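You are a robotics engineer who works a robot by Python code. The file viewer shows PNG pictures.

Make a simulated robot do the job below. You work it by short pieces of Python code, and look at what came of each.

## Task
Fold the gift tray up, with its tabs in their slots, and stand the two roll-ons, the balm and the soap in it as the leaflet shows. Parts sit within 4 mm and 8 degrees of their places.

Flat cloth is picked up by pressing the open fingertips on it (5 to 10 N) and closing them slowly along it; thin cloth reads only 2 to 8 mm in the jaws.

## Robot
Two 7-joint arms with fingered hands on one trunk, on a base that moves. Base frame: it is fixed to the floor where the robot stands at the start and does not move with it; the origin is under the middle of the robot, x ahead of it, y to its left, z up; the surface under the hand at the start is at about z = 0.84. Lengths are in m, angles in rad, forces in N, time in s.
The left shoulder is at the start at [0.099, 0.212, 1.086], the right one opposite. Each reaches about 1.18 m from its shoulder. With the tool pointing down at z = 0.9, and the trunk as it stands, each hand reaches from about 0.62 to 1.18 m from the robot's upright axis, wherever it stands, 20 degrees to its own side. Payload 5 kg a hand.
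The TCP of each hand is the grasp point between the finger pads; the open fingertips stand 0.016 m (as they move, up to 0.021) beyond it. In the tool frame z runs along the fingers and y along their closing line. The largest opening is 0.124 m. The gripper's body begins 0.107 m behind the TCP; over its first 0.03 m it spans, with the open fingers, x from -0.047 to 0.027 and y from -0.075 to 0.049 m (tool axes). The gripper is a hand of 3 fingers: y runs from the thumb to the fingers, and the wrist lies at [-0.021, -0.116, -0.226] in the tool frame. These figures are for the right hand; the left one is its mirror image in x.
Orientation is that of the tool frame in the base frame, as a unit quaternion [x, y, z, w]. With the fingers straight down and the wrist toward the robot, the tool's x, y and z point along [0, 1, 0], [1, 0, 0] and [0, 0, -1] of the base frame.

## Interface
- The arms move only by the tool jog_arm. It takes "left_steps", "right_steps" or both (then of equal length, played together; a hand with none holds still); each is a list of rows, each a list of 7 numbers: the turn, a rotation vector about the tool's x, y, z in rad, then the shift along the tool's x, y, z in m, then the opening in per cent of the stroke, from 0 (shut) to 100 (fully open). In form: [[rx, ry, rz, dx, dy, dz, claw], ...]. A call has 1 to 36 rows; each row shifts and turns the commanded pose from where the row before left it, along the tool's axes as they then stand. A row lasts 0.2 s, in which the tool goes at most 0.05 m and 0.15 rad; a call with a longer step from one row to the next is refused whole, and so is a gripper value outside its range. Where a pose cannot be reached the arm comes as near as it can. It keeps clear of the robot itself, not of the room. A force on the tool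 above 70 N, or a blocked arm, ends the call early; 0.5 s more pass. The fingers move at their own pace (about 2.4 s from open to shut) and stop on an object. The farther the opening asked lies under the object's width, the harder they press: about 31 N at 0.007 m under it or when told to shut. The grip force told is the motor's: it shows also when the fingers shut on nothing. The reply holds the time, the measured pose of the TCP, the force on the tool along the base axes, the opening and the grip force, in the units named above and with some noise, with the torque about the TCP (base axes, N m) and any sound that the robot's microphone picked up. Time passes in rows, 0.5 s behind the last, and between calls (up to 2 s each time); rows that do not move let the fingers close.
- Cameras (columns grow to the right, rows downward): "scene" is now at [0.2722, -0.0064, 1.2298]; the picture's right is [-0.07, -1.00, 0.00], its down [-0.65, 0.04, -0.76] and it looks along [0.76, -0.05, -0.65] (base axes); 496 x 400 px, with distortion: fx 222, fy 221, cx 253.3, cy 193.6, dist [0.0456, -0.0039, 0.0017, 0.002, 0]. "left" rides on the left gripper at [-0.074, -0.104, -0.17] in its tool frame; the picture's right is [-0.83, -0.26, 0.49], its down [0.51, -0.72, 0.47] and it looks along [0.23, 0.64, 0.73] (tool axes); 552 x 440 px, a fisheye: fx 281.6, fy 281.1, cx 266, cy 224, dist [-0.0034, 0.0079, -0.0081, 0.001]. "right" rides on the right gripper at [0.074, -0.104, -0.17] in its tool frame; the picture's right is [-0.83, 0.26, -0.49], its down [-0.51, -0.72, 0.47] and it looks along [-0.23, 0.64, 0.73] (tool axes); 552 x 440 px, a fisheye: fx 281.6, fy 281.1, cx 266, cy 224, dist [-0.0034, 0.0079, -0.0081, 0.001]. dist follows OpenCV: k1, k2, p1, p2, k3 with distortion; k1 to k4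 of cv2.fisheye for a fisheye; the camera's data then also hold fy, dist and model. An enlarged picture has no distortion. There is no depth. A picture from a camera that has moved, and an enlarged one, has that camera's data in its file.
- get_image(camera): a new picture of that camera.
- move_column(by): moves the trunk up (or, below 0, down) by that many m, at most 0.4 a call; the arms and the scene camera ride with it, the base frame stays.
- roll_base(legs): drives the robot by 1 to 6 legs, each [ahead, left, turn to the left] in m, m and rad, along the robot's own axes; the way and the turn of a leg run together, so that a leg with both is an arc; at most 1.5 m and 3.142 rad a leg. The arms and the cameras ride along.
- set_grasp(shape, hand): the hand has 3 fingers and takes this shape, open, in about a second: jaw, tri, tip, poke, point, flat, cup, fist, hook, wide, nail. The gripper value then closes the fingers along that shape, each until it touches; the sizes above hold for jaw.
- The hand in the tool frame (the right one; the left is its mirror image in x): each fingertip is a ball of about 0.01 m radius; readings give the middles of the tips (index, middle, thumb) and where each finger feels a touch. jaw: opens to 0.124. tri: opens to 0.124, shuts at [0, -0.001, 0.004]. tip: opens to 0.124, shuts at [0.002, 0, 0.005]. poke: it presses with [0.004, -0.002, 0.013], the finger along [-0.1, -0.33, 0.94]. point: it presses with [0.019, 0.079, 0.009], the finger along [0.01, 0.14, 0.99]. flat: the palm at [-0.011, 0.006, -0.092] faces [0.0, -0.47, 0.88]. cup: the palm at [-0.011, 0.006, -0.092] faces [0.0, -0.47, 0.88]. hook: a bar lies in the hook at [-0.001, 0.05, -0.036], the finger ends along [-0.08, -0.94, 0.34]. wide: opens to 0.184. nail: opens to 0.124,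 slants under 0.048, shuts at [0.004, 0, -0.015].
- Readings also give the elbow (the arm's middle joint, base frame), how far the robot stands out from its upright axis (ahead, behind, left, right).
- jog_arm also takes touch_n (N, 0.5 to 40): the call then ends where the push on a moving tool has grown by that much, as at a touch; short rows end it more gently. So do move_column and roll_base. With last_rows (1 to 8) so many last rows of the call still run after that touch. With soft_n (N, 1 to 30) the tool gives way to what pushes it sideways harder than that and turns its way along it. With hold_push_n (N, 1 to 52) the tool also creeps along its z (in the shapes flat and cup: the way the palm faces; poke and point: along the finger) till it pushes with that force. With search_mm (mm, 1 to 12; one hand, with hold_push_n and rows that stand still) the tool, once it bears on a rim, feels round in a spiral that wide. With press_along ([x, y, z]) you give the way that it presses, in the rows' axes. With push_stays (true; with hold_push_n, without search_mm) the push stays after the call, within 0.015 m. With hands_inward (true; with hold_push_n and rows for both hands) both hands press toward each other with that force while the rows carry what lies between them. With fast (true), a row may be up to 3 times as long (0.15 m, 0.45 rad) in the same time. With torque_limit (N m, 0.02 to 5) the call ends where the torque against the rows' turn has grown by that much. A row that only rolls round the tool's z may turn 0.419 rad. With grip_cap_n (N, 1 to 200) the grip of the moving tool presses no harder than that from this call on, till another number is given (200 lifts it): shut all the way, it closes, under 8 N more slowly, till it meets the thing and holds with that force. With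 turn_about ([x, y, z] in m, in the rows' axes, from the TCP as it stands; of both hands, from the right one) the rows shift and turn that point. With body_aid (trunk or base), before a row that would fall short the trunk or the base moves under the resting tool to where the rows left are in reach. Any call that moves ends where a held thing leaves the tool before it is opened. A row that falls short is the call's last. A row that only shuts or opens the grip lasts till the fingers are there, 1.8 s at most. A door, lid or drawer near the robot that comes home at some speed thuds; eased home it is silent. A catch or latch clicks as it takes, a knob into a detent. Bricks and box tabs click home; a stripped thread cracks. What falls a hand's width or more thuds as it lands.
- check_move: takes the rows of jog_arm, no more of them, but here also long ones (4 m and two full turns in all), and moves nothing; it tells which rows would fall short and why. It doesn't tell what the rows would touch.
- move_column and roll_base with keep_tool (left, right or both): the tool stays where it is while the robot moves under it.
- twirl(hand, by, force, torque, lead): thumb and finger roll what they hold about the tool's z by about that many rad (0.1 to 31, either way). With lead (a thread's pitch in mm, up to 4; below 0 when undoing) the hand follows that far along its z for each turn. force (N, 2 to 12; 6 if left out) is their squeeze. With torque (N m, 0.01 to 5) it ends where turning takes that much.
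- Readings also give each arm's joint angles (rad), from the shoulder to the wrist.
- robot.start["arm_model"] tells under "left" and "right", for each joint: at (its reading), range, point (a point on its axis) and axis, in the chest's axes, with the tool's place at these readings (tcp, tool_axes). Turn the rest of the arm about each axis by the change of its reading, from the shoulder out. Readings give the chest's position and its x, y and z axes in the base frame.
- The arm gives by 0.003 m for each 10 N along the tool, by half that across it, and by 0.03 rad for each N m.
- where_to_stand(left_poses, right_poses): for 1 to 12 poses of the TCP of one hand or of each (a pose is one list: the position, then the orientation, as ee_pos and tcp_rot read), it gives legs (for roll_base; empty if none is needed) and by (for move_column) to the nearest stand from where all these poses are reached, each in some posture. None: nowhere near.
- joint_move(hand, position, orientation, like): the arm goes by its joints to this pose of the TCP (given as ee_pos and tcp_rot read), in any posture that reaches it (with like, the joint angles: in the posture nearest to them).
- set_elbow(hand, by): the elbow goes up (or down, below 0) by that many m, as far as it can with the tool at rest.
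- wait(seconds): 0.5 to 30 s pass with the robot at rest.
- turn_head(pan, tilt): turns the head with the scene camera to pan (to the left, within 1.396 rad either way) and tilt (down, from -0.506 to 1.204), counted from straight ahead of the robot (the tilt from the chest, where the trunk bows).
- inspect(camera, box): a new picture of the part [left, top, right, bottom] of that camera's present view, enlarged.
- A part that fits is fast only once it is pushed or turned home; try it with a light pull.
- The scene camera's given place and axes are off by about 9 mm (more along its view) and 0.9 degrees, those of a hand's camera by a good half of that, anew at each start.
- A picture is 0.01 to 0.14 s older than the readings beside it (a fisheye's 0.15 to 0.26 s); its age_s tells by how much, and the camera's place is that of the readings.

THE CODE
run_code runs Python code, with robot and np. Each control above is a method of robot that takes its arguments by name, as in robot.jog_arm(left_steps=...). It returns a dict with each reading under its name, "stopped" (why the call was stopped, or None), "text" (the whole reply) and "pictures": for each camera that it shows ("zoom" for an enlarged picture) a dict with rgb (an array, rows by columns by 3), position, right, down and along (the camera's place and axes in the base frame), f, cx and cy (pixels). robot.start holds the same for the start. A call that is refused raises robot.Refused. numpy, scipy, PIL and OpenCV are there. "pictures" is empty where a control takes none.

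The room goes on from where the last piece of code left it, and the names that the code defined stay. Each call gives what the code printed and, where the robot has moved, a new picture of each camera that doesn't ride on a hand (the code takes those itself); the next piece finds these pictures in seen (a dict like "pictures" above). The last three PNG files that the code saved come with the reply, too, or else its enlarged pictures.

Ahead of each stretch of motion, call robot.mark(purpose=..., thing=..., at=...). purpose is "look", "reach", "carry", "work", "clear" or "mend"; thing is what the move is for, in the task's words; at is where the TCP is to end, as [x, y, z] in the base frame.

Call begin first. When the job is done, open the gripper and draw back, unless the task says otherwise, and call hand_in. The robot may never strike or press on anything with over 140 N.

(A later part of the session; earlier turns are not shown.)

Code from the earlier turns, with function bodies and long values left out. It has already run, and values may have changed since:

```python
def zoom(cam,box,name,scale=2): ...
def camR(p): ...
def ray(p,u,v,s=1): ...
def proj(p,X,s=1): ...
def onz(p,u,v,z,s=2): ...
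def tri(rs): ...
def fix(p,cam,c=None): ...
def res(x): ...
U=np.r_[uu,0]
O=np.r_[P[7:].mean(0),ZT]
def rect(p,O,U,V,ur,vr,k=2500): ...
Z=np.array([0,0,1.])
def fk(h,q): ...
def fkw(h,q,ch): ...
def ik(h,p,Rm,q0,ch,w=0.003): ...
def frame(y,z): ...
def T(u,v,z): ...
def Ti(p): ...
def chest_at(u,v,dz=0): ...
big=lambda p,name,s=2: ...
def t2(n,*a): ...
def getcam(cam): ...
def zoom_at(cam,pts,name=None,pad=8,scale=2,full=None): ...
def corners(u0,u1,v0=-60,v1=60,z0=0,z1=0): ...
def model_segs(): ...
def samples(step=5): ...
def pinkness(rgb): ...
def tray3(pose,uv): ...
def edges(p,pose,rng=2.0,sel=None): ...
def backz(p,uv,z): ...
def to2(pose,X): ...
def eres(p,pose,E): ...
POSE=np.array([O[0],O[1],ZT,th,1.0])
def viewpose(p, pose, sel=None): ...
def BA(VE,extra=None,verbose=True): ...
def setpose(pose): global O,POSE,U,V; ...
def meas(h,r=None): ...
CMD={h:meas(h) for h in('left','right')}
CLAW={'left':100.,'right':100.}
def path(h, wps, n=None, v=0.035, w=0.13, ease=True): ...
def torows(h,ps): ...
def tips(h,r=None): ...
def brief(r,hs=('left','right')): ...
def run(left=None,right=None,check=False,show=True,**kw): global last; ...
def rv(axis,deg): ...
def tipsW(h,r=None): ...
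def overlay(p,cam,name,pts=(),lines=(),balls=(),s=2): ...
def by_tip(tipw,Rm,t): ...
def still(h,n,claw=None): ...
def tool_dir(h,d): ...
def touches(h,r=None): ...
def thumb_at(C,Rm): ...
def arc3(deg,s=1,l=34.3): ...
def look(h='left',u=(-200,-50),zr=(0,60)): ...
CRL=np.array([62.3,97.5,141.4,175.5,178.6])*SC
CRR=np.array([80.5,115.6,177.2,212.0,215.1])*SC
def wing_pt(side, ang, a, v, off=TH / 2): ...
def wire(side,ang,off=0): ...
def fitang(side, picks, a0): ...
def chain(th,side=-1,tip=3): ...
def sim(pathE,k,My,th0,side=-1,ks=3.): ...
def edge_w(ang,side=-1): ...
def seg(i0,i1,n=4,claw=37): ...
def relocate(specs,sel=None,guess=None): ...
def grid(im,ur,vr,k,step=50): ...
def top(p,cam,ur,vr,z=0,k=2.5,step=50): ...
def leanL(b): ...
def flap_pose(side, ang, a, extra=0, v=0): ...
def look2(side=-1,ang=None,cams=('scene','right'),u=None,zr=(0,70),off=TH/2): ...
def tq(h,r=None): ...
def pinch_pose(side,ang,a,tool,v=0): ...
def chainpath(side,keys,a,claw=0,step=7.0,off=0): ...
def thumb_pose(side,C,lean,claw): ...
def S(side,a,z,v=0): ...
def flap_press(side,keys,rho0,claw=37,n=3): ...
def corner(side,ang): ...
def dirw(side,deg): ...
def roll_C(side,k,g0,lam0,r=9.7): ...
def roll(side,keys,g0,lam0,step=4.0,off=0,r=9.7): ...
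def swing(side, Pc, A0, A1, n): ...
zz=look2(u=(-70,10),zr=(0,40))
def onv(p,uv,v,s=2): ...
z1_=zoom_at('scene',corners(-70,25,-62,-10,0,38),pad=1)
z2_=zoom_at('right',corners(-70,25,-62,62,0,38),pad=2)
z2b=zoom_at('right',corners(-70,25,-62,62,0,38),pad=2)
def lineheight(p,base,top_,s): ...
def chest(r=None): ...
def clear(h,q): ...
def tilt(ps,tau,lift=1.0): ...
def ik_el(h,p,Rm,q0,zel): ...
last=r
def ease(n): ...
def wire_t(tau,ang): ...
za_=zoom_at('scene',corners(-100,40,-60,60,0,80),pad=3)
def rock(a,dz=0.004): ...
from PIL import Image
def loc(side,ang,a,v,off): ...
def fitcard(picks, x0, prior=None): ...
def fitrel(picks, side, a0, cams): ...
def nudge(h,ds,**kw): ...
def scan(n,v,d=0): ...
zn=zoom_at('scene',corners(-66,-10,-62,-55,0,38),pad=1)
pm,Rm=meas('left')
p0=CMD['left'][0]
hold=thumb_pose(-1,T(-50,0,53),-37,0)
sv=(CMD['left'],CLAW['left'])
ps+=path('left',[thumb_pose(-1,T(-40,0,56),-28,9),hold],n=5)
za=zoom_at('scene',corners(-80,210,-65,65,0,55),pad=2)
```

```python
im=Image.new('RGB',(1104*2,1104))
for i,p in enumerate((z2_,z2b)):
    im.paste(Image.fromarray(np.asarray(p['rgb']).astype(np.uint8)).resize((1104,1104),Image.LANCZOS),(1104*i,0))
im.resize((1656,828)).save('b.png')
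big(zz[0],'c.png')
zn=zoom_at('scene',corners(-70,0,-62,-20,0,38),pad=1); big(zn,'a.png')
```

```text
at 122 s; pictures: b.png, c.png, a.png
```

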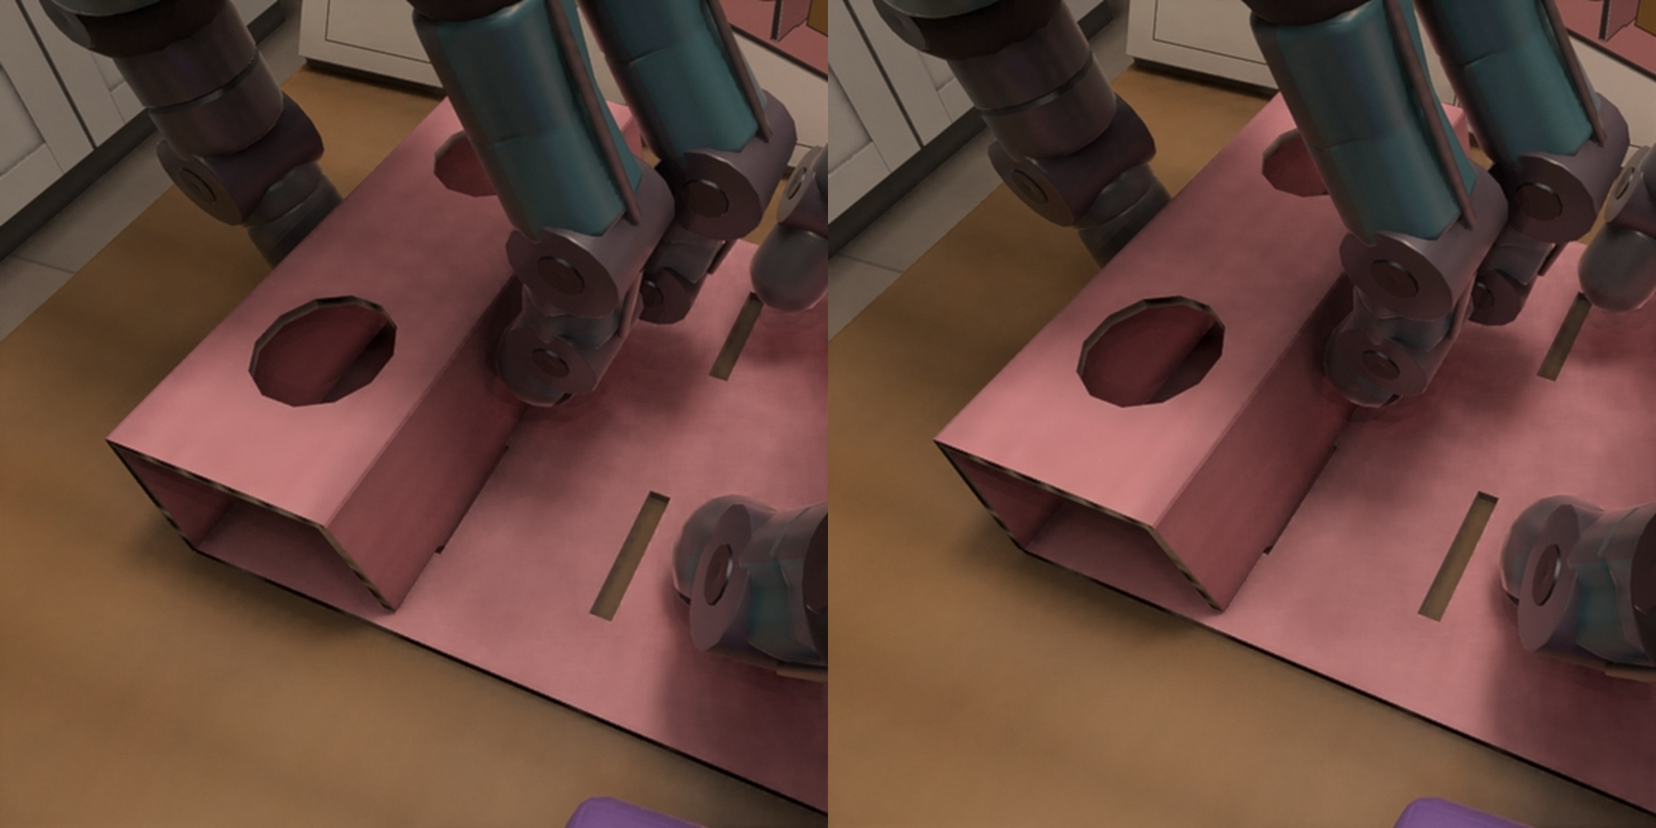

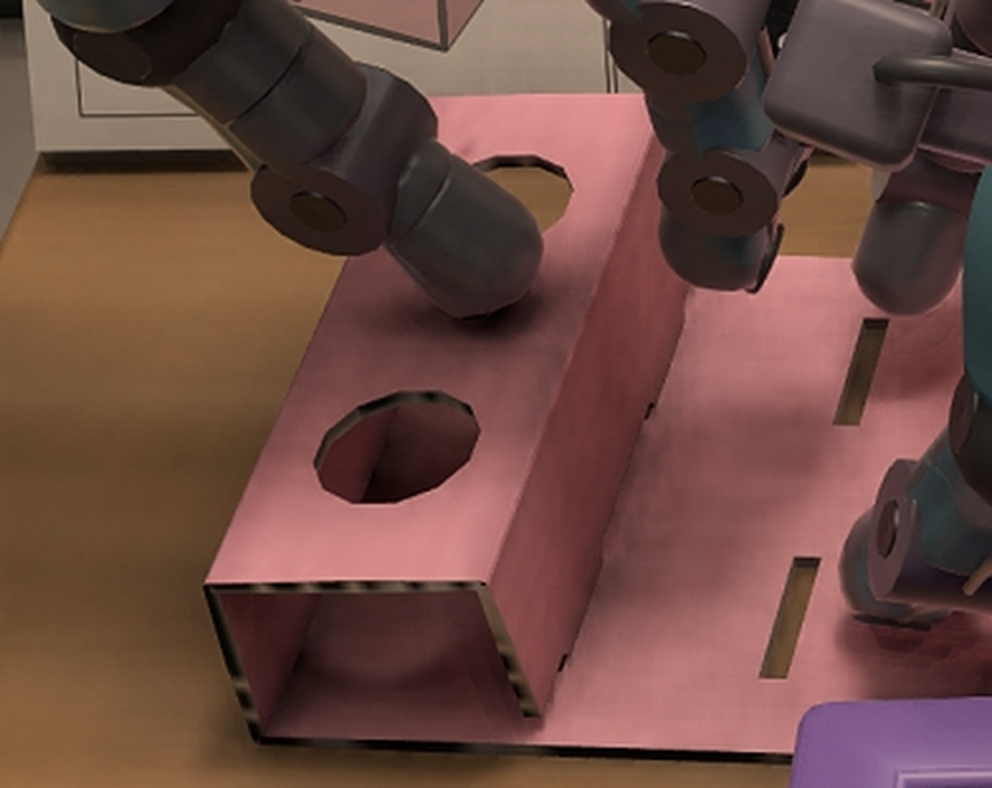

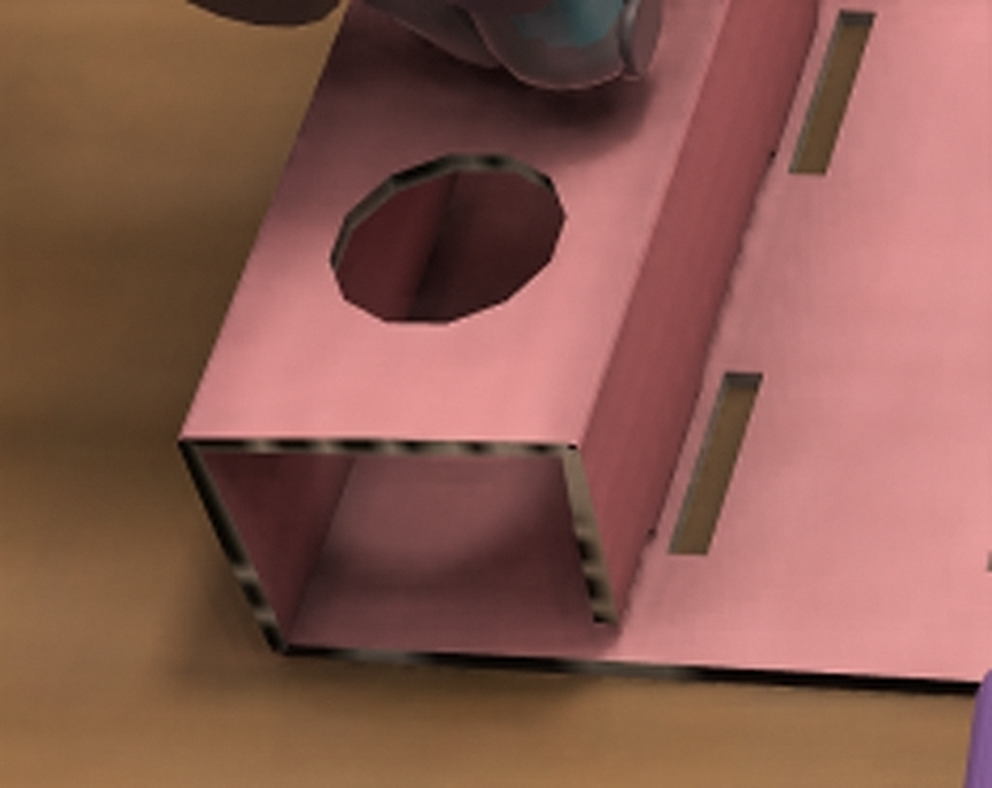

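```python
def endface(p,pts,side=-1,slots=None,v0=None):
    q=fix(p,'scene'); b=Ti(onz(q,*pts[0],O[2]-0.00115)); v0=b[1] if v0 is None else v0
    P=np.array([onv(q,uv,v0+dv) for uv,dv in zip(pts,(0,0,0,2.9))]); cr=CRL if side<0 else CRR
    du=P[0][0]-side*cr[0]; P[:,0]-=du
    wl=-side*np.degrees(np.arctan2(P[1][0]-P[0][0],P[1][2]-P[0][2])); fl=-side*np.degrees(np.arctan2(P[2][0]-P[3][0],P[2][2]-P[3][2])); tp=np.degrees(np.arctan2(P[2][2]-P[1][2],abs(P[2][0]-P[1][0])))
    d=(P[3]-P[2])[[0,2]]; tip=P[3][[0,2]]+3.1*d/np.linalg.norm(d)
    print('card du',round(du,1),'v0',round(v0,1),np.round(P[:,[0,2]],1).tolist(),'tab tip',tip.round(1))
    print(' angles',round(90+wl,1),round(90-wl-tp,1),round(90+fl+tp,1),'flap lean',round(fl,1))
    if slots: print(' slot',[(Ti(onz(q,*s,O[2]))-[du,0,0]).round(1).tolist() for s in slots])
    return P
P=endface(zn,[(282,648),(187,445),(570,451),(605,622)],slots=[(715,463),(832,92)])
print(tips('left').round(1), last['left_fingertips'])
zc=zoom_at('right',corners(-65,0,-60,20,0,60),'c.png',pad=2)
zb=zoom_at('left',corners(-65,0,-60,20,0,60),'b.png',pad=2)
za=zoom_at('scene',corners(-80,10,-65,65,0,70),pad=2); big(za,'a.png')
```

```text
card du 2.5 v0 -62.1 [[-62.5, -1.2], [-66.6, 34.2], [-22.6, 37.0], [-24.8, 3.4]] tab tip [-25.    0.3]
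 angles 83.5 92.9 97.3 flap lean 3.7
 slot [[-19.2, -32.3, 0.0], [-19.2, 27.4, 0.0]]
[[-31.2  -9.2  53.2]
 [-36.9  16.1  51.4]
 [-43.7  -0.3  50.7]] [[-0.0092, 0.01, 0.0061], [0.0161, 0.0043, 0.0041], [-0.0003, -0.0015, 0.0006]]
at 122 s; pictures: c.png, b.png, a.png
```

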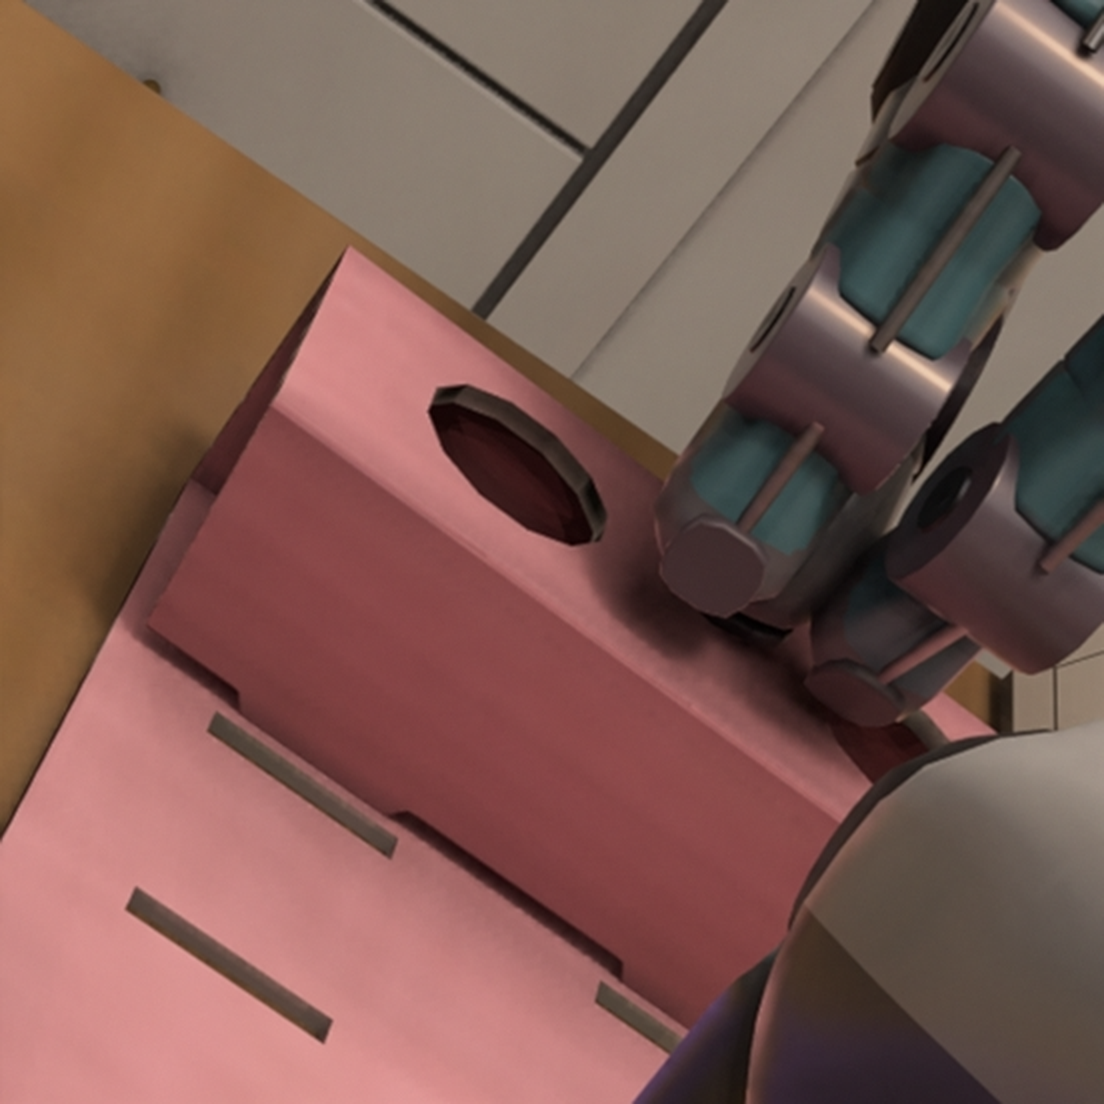

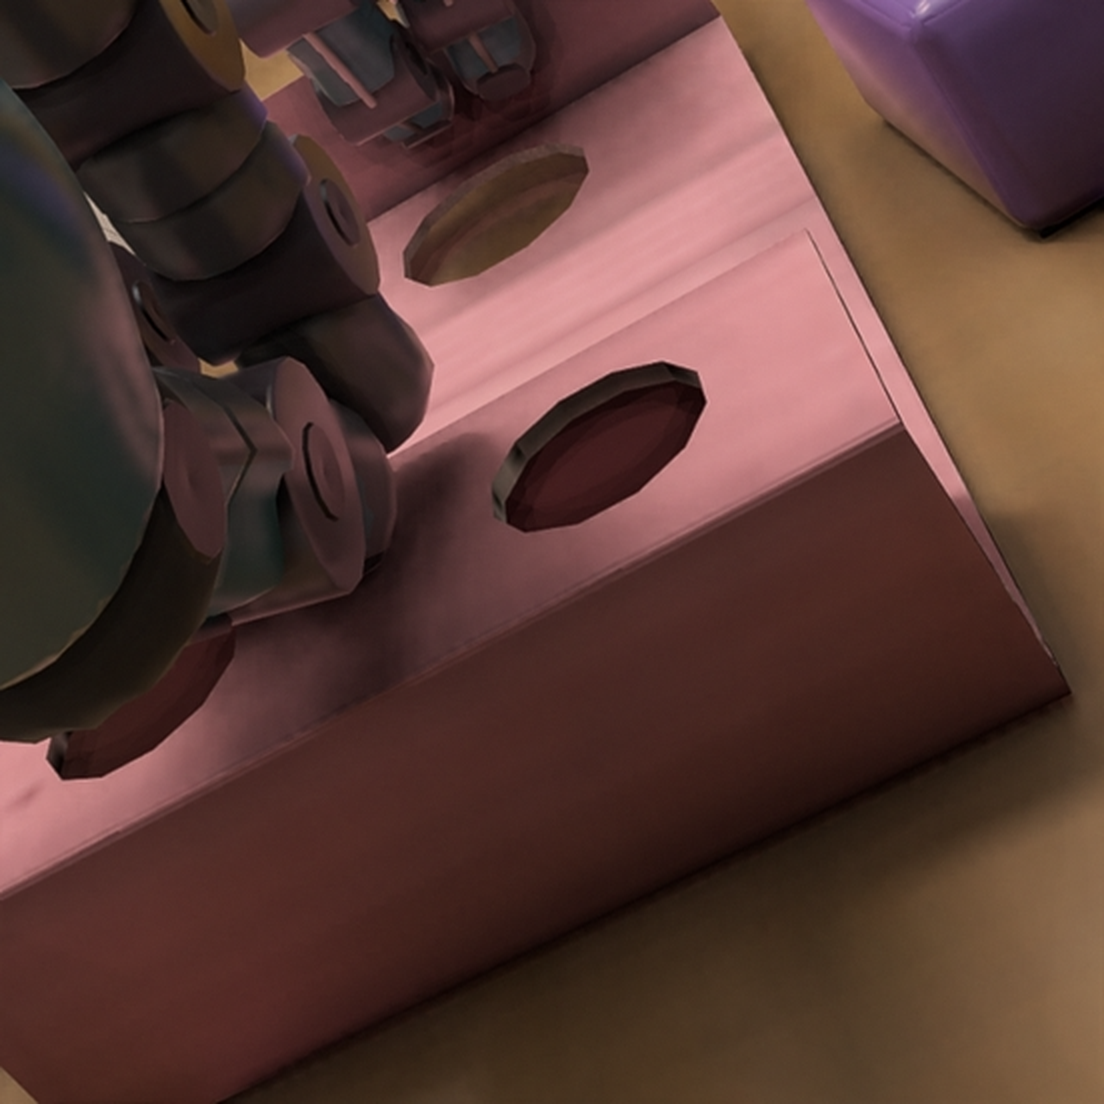

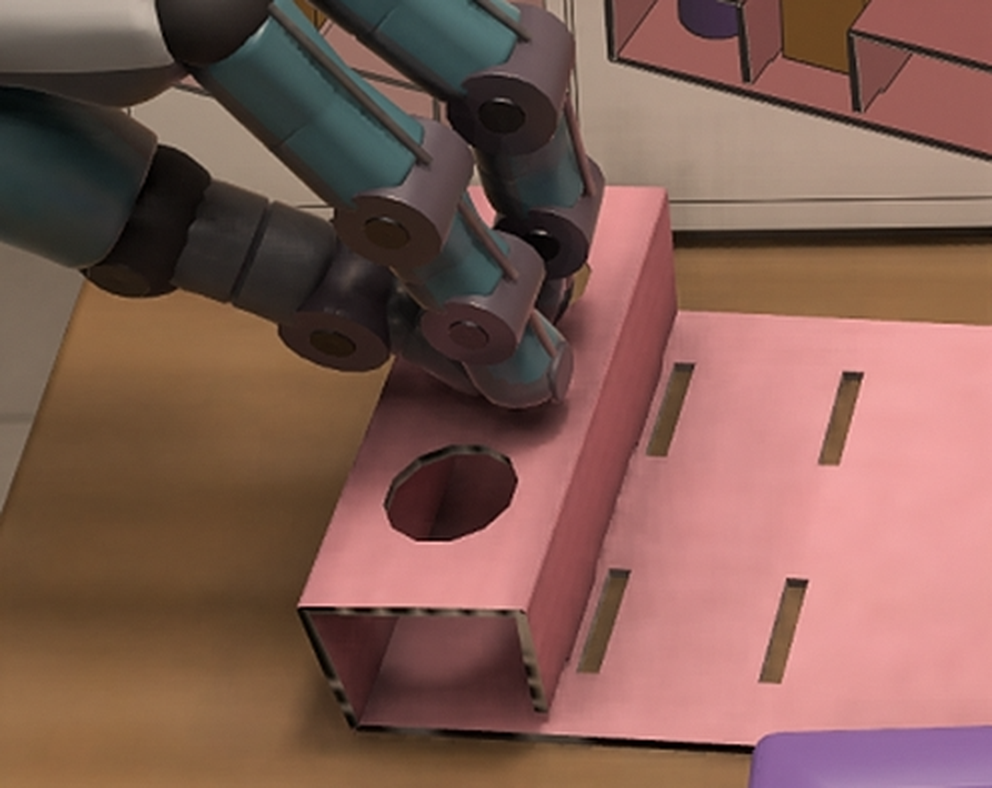

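```python
robot.mark(purpose='mend',thing='left tabs back into their slots',at=[float(a) for a in meas('left')[0]+U*0.005])
r=nudge('left',[(0,0,3),(0,0,6),(1.5,0,7.5),(3.5,0,7.5),(3.5,0,7.5)])
zn=zoom_at('scene',corners(-70,0,-62,-20,0,38),pad=1); big(zn,'a.png')
zc=zoom_at('right',corners(-65,0,-60,20,0,60),'c.png',pad=2)
print(touches('left'))
```

```text
t 123.0 stopped: None
left tcp [-39.1  -1.   55.2] cmd [-39.4  -0.   59.6] rot err [0.3 0.1 0.1] F(u,v,z) [-0.2  0.   2.2] open 0.0 grip 14.8 
   tips [[-29.1, -10.9, 55.1], [-34.5, 15.3, 53.9], [-40.6, -1.1, 51.7]] q [ 1.14  0.53 -0.67  0.99  2.1  -1.53 -1.59] elbow [-255. -417.  206.]
right tcp [182.2  -8.1  33.2] cmd [180.6  -9.1  32.2] rot err [ 0.4 -0.1 -0.1] F(u,v,z) [ 0.7 -0.5  0.6] open 0.0013 grip 25.3 
   tips [[176.3, -14.5, 29.1], [174.9, 8.5, 28.5], [194.2, -7.2, 30.4]] q [ 1.57  0.67 -1.56  1.52 -1.36  0.86  2.36] elbow [ 645. -244.  352.]
  >> right_touch: [[0.0064, 0.0, 0.0045], [-0.0161, 0.0005, 0.0051], [-0.0013, -0.0036, 0.0014]]
  >> left joints allow a turn about the tool's z of: [1.396, -4.363]
[]
at 123 s; pictures: scene, a.png, c.png
```

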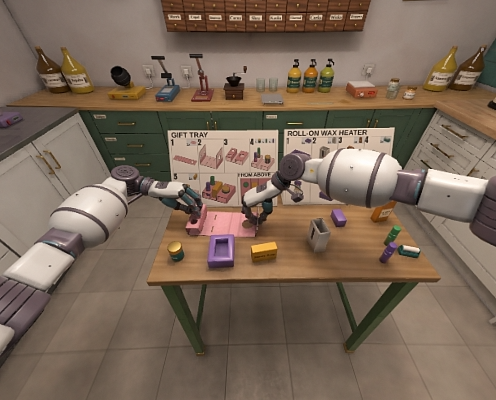

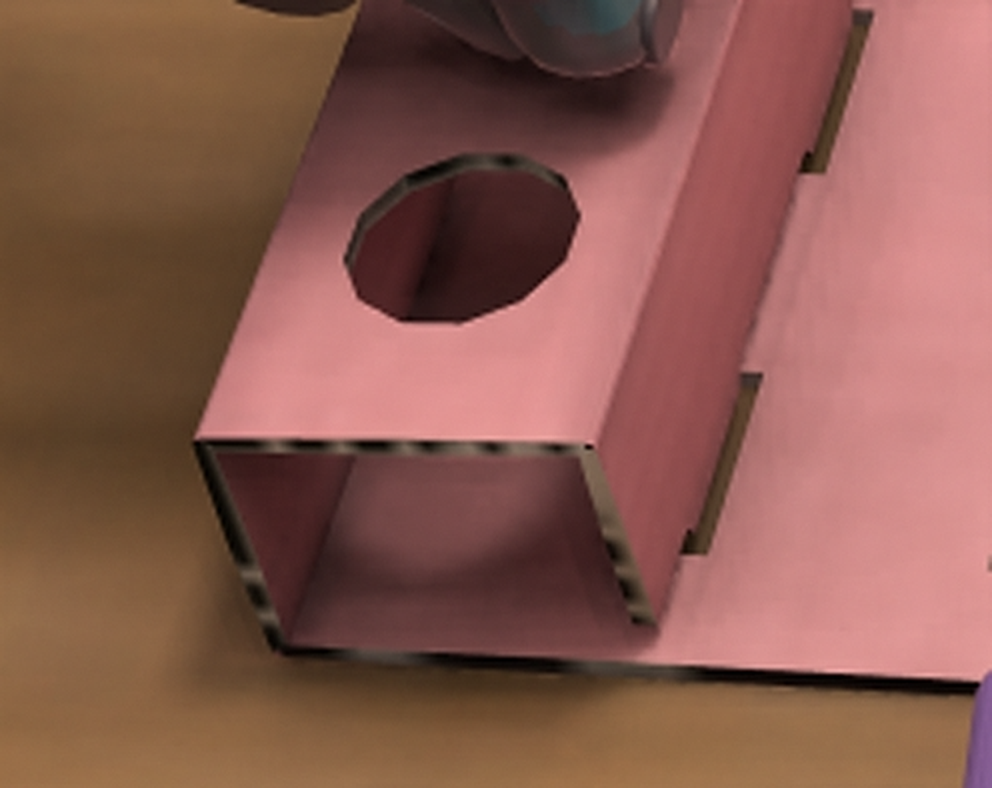

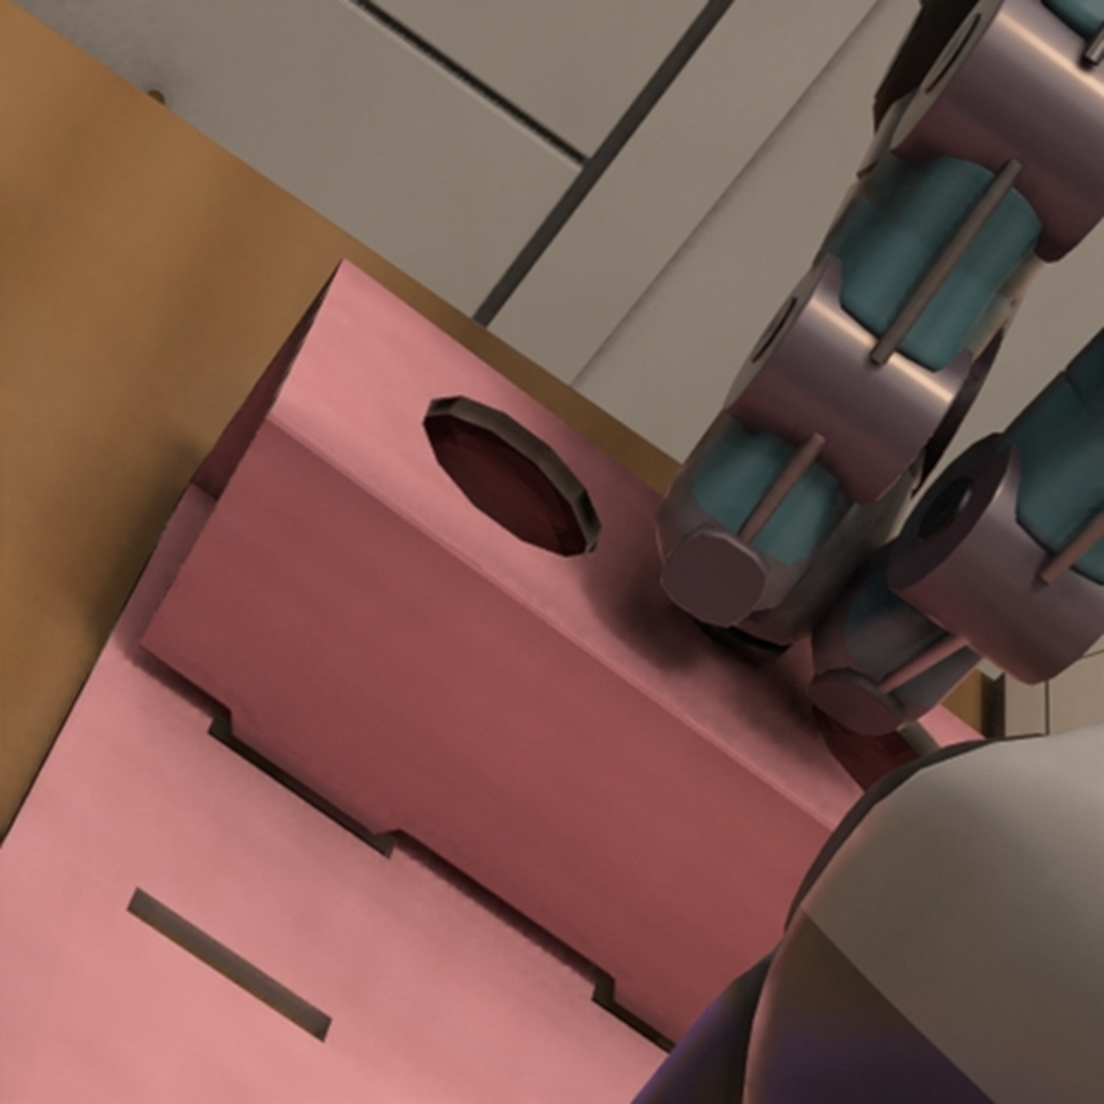

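```python
P=endface(zn,[(282,648),(201,445),(585,451),(643,622)],slots=[(715,463),(832,92)])
r=nudge('left',[(1.2,0,0.6),(2.6,0,0.6),(2.6,0,0.6)])
zn=zoom_at('scene',corners(-70,0,-62,-20,0,38),pad=1); big(zn,'a.png')
zc=zoom_at('right',corners(-65,0,-60,20,0,60),'c.png',pad=2)
```

```text
card du 2.7 v0 -62.0 [[-62.5, -1.1], [-64.9, 34.3], [-21.0, 37.1], [-20.4, 3.8]] tab tip [-20.3   0.7]
 angles 86.1 90.2 92.6 flap lean -1.0
 slot [[-19.2, -32.3, 0.0], [-19.3, 27.4, 0.0]]
t 124.1 stopped: None
left tcp [-36.   -0.2  54.1] cmd [-36.8  -0.   60.2] rot err [0.3 0.1 0.1] F(u,v,z) [-0.8 -0.4  1.3] open 0.0 grip 14.8 
   tips [[-26.0, -10.1, 54.0], [-31.4, 16.1, 52.8], [-37.5, -0.4, 50.6]] q [ 1.13  0.53 -0.67  0.99  2.1  -1.53 -1.59] elbow [-254. -419.  205.]
right tcp [182.2  -8.2  32.9] cmd [180.6  -9.1  32.2] rot err [ 0.5  0.  -0.1] F(u,v,z) [0.3 0.1 0.8] open 0.0013 grip 25.1 
   tips [[176.4, -14.6, 28.8], [174.9, 8.4, 28.2], [194.3, -7.3, 30.1]] q [ 1.57  0.67 -1.56  1.52 -1.36  0.86  2.36] elbow [ 645. -244.  352.]
  >> right_touch: [[0.006, -0.0001, 0.0051], [-0.0166, 0.0003, 0.0057], [-0.0004, -0.0043, 0.0011]]
  >> left joints allow a turn about the tool's z of: [1.396, -4.363]
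at 124 s; pictures: scene, a.png, c.png
```

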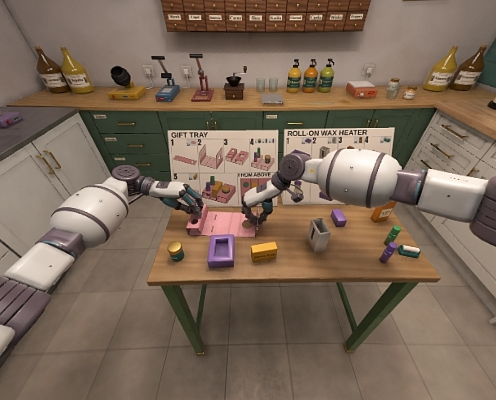

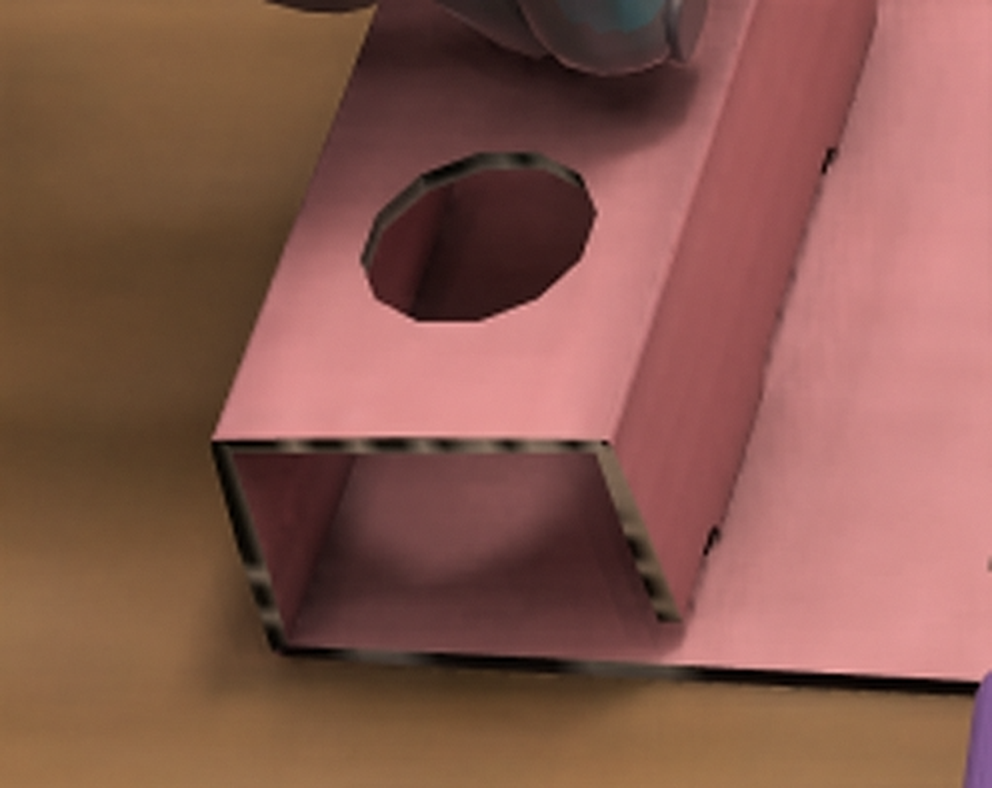

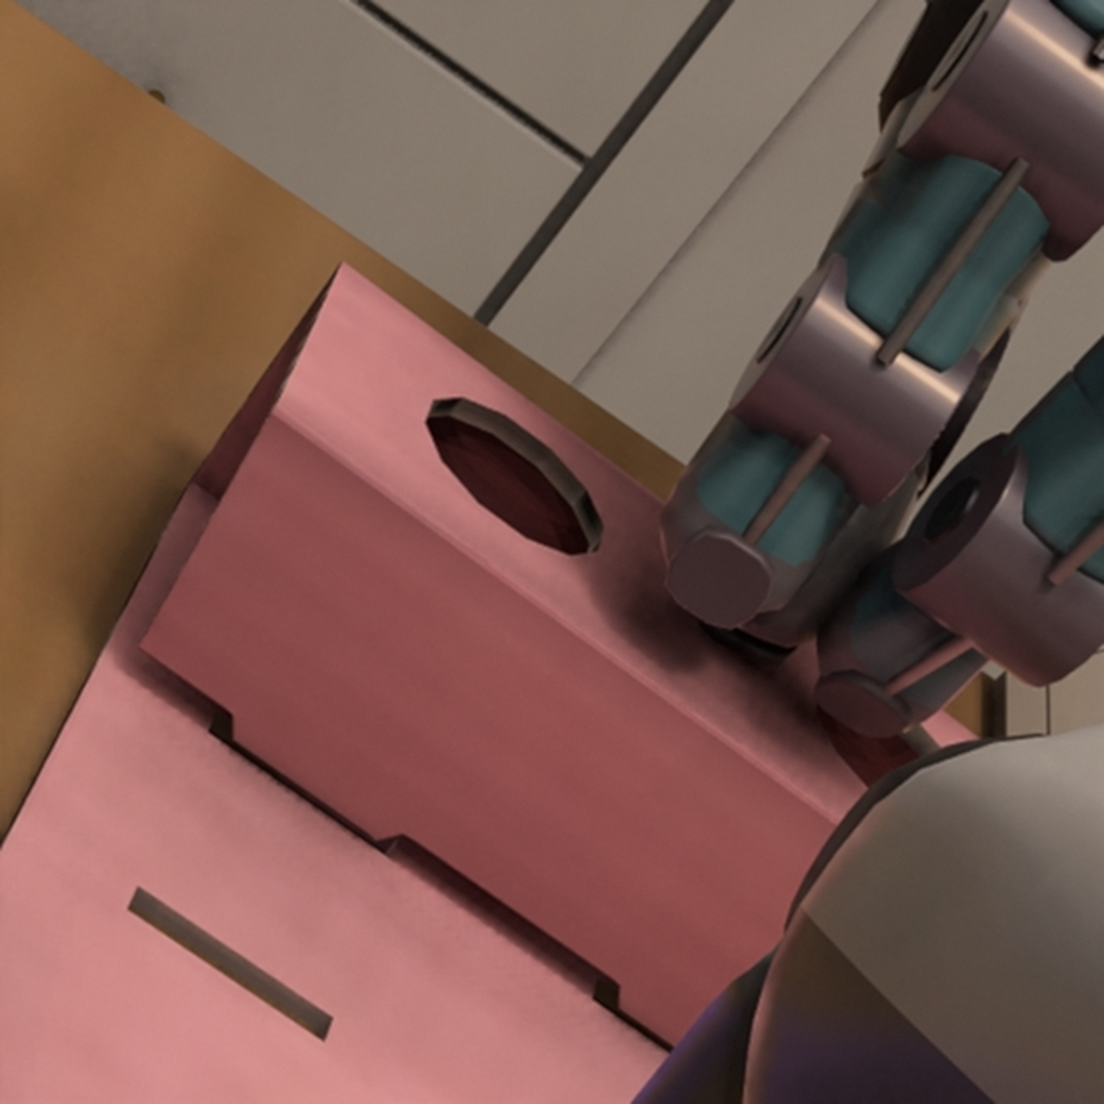

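```python
P=endface(zn,[(282,648),(218,444),(602,448),(670,621)],slots=[(715,463),(832,92)])
r=nudge('left',[(-0.8,0,-0.3),(-1.1,0,-1.5),(-1.1,0,-2.8),(-1.1,0,-2.8)])
zn=zoom_at('scene',corners(-70,0,-62,-20,0,38),pad=1); big(zn,'a.png')
zc=zoom_at('right',corners(-65,0,-60,20,0,60),'c.png',pad=2)
```

```text
card du 2.7 v0 -62.0 [[-62.5, -1.1], [-62.9, 34.7], [-18.9, 37.8], [-17.2, 4.2]] tab tip [-17.    1.1]
 angles 89.4 86.6 91.1 flap lean -3.0
 slot [[-19.2, -32.3, 0.0], [-19.3, 27.4, 0.0]]
t 124.9 stopped: None
left tcp [-39.3   0.8  53.1] cmd [-37.9  -0.   57.4] rot err [0.2 0.1 0.1] F(u,v,z) [ 1.5 -0.1  2.9] open 0.0 grip 15.7 
   tips [[-29.3, -9.1, 53.0], [-34.7, 17.1, 51.8], [-40.8, 0.7, 49.6]] q [ 1.13  0.53 -0.67  0.98  2.1  -1.53 -1.6 ] elbow [-249. -419.  205.]
right tcp [182.2  -8.3  32.9] cmd [180.6  -9.1  32.2] rot err [ 0.5  0.  -0.1] F(u,v,z) [-0.9 -0.1  0.5] open 0.0013 grip 24.7 
   tips [[176.4, -14.7, 28.8], [175.0, 8.3, 28.2], [194.3, -7.3, 30.1]] q [ 1.57  0.67 -1.56  1.52 -1.36  0.86  2.36] elbow [ 645. -245.  351.]
  >> right_touch: [[0.0059, 0.0001, 0.0055], [-0.0154, -0.0003, 0.0051], [-0.0006, -0.0036, 0.0012]]
  >> left joints allow a turn about the tool's z of: [1.396, -4.363]
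  >> heard: click, click
at 125 s; pictures: scene, a.png, c.png
```

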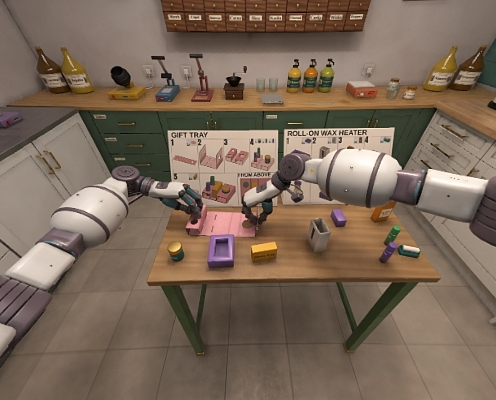

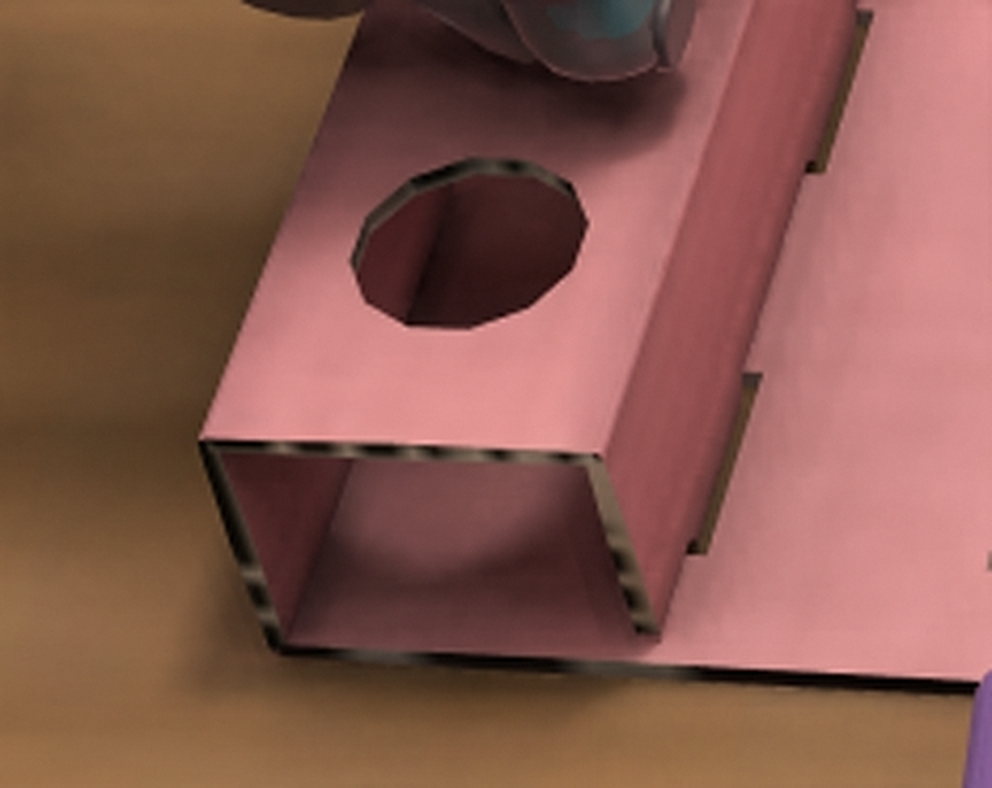

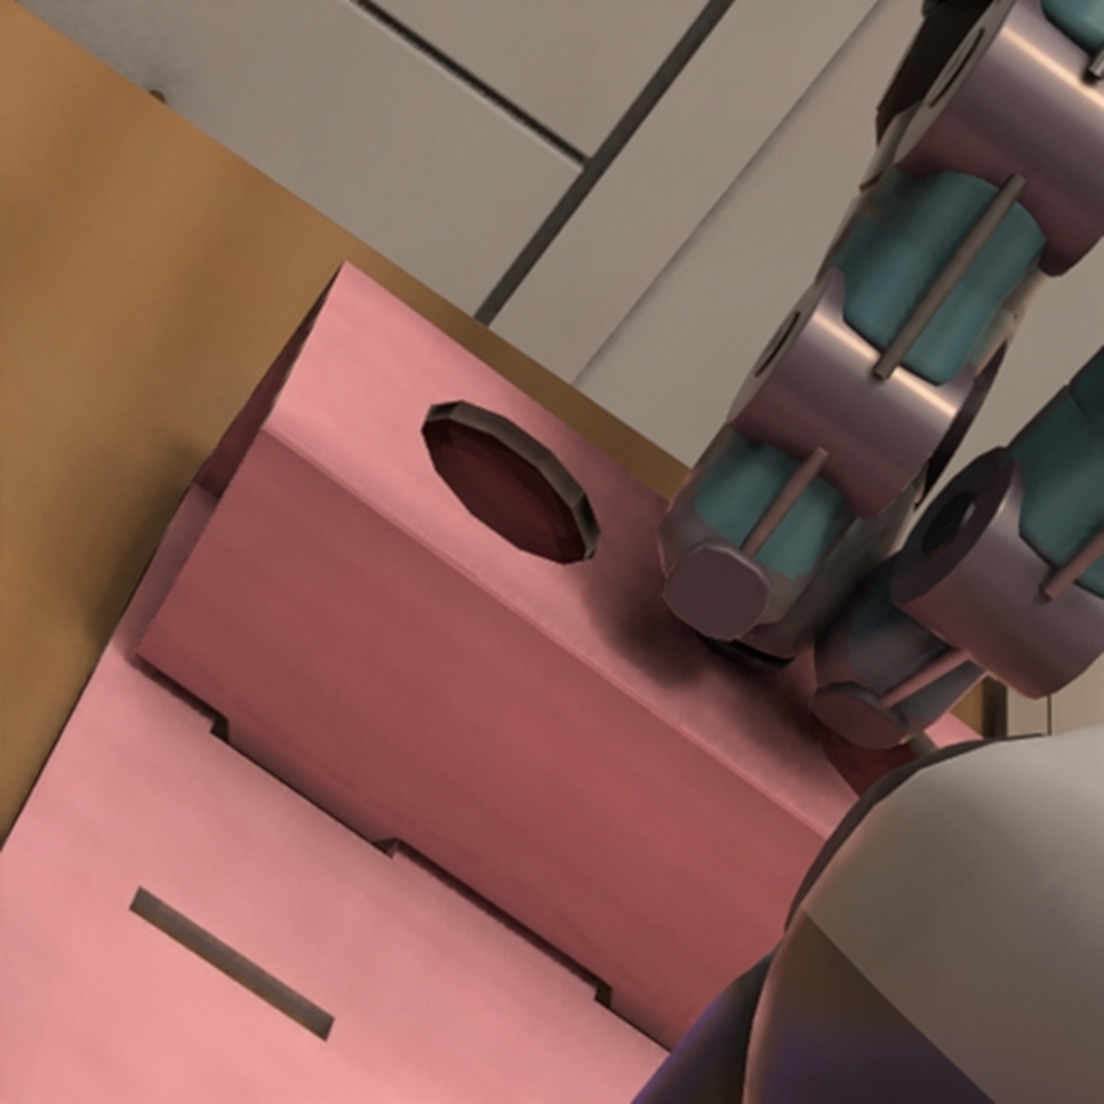

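```python
P=endface(zn,[(282,648),(207,445),(594,459),(648,632)],slots=[(715,463),(832,92)])
robot.mark(purpose='work',thing='left tube, pressed home and held down',at=[float(a) for a in meas('left')[0]-Z*0.002])
r=nudge('left',[(0.5,0,0),(1.0,0,0),(1.0,0,0),(1.0,0,0),(1.0,0,0)],hold_push_n=16,press_along=tool_dir('left',-Z),push_stays=True)
zn=zoom_at('scene',corners(-70,0,-62,-20,0,38),pad=1); big(zn,'a.png')
zd=zoom_at('scene',corners(70,210,-65,65,0,45),pad=2); big(zd,'b.png')
```

```text
card du 2.8 v0 -62.0 [[-62.5, -1.1], [-64.2, 34.4], [-20.2, 35.8], [-20.1, 2.0]] tab tip [-20.1  -1.1]
 angles 87.3 90.9 91.7 flap lean -0.1
 slot [[-19.2, -32.2, 0.0], [-19.3, 27.4, 0.0]]
t 126.1 stopped: None
left tcp [-38.2   0.5  49.7] cmd [-38.2   0.5  49.7] rot err [0. 0. 0.] F(u,v,z) [-1.9 -0.  14.9] open 0.0 grip 14.9 
   tips [[-27.3, -9.1, 49.7], [-32.5, 16.1, 48.7], [-38.4, 1.1, 47.9]] q [ 1.13  0.52 -0.67  0.97  2.1  -1.54 -1.61] elbow [-250. -415.  205.]
right tcp [181.6  -9.4  34. ] cmd [180.6  -9.1  32.2] rot err [ 0.4 -0.1 -0.1] F(u,v,z) [-0.4  1.5  0.4] open 0.0013 grip 25.0 
   tips [[175.7, -15.8, 29.9], [174.3, 7.2, 29.3], [193.6, -8.4, 31.2]] q [ 1.57  0.67 -1.56  1.52 -1.36  0.86  2.36] elbow [ 645. -245.  351.]
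  >> left_mean force: [-0.01, 0.88, 13.34]
  >> left_still pressing with: 16
  >> left_touch: [-, -, [-0.0027, 0.0004, 0.0094]]
  >> right_mean force: [1.0, -0.09, 0.81]
  >> right_touch: [[0.006, -0.0004, 0.0051], [-0.0163, 0.0006, 0.0056], [-0.0015, -0.0043, 0.0004]]
  >> left joints allow a turn about the tool's z of: [1.396, -4.363]
at 126 s; pictures: scene, a.png, b.png
```

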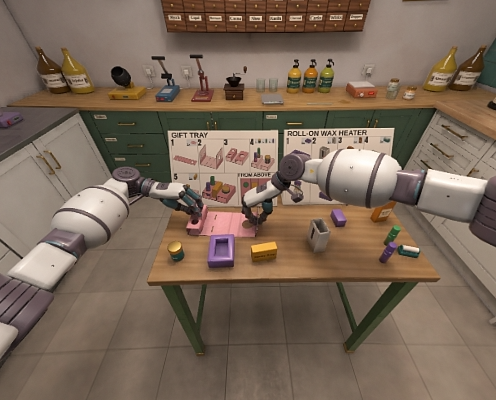

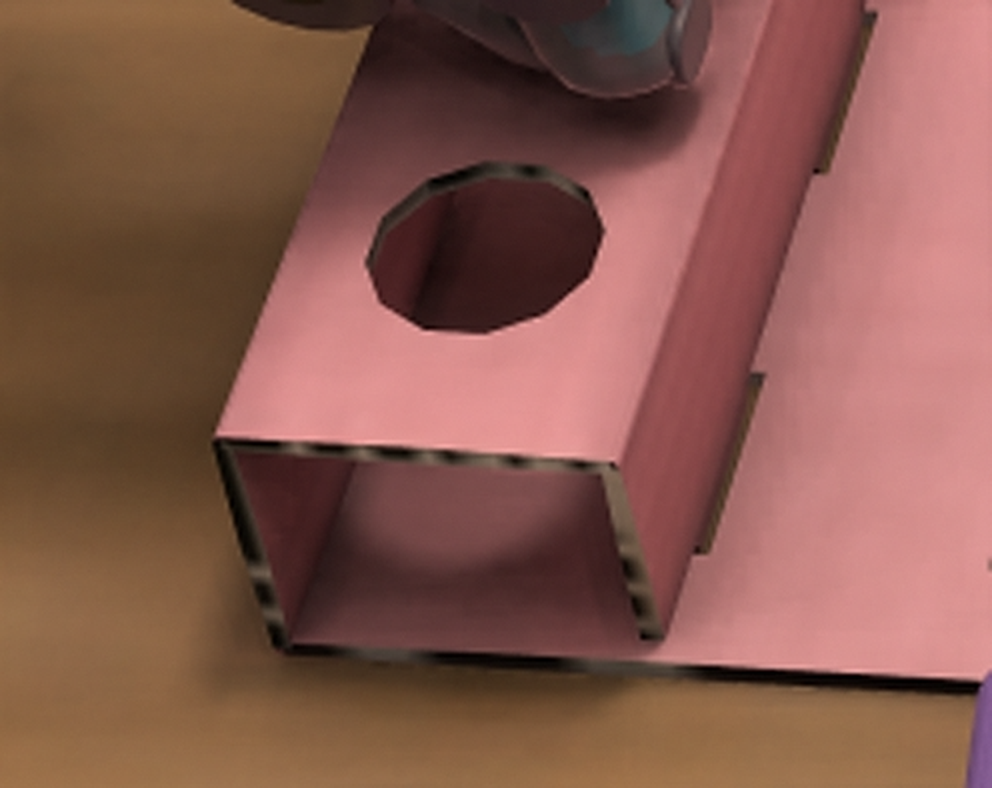

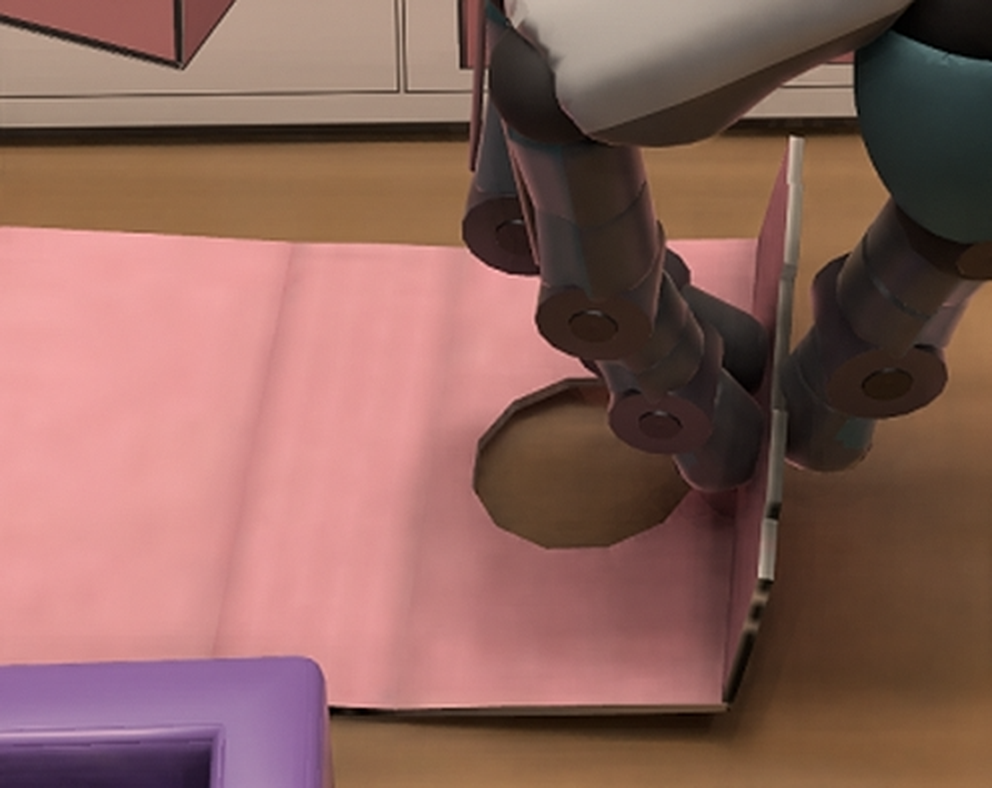

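```python
P=endface(zn,[(283,648),(222,445),(611,465),(652,637)],slots=[(717,463),(834,92)])
On=T(2.5,-1.5,0); setpose([On[0],On[1],POSE[2],POSE[3],POSE[4]])
zc=zoom_at('right',corners(70,195,-62,-10,0,45),pad=2); overlay(zc,'right','c.png',lines=wire(1,(3,4.7,67.7),0))
overlay(zd,'scene','b.png',lines=wire(1,(3,4.7,67.7),0))
zb=zoom_at('left',corners(70,195,-62,10,0,45),pad=2); overlay(zb,'left','a.png',lines=wire(1,(3,4.7,67.7),0))
print(tips('right').round(1),touches('right'),Ti(corner(1,(3,4.7,67.7))))
```

```text
card du 2.5 v0 -62.2 [[-62.5, -1.1], [-62.6, 34.5], [-18.4, 34.9], [-19.8, 1.1]] tab tip [-19.9  -2. ]
 angles 89.8 89.6 92.9 flap lean 2.3
 slot [[-19.1, -32.4, 0.0], [-19.1, 27.4, 0.0]]
[[173.2 -14.3  29.9]
 [171.8   8.7  29.3]
 [191.1  -6.9  31.2]] [[179.5, -13.9, 28.9], [178.2, 8.4, 28.4], [183.3, -6.3, 33.6]] [177.2499  -0.       8.9779]
at 126 s; pictures: c.png, b.png, a.png
```

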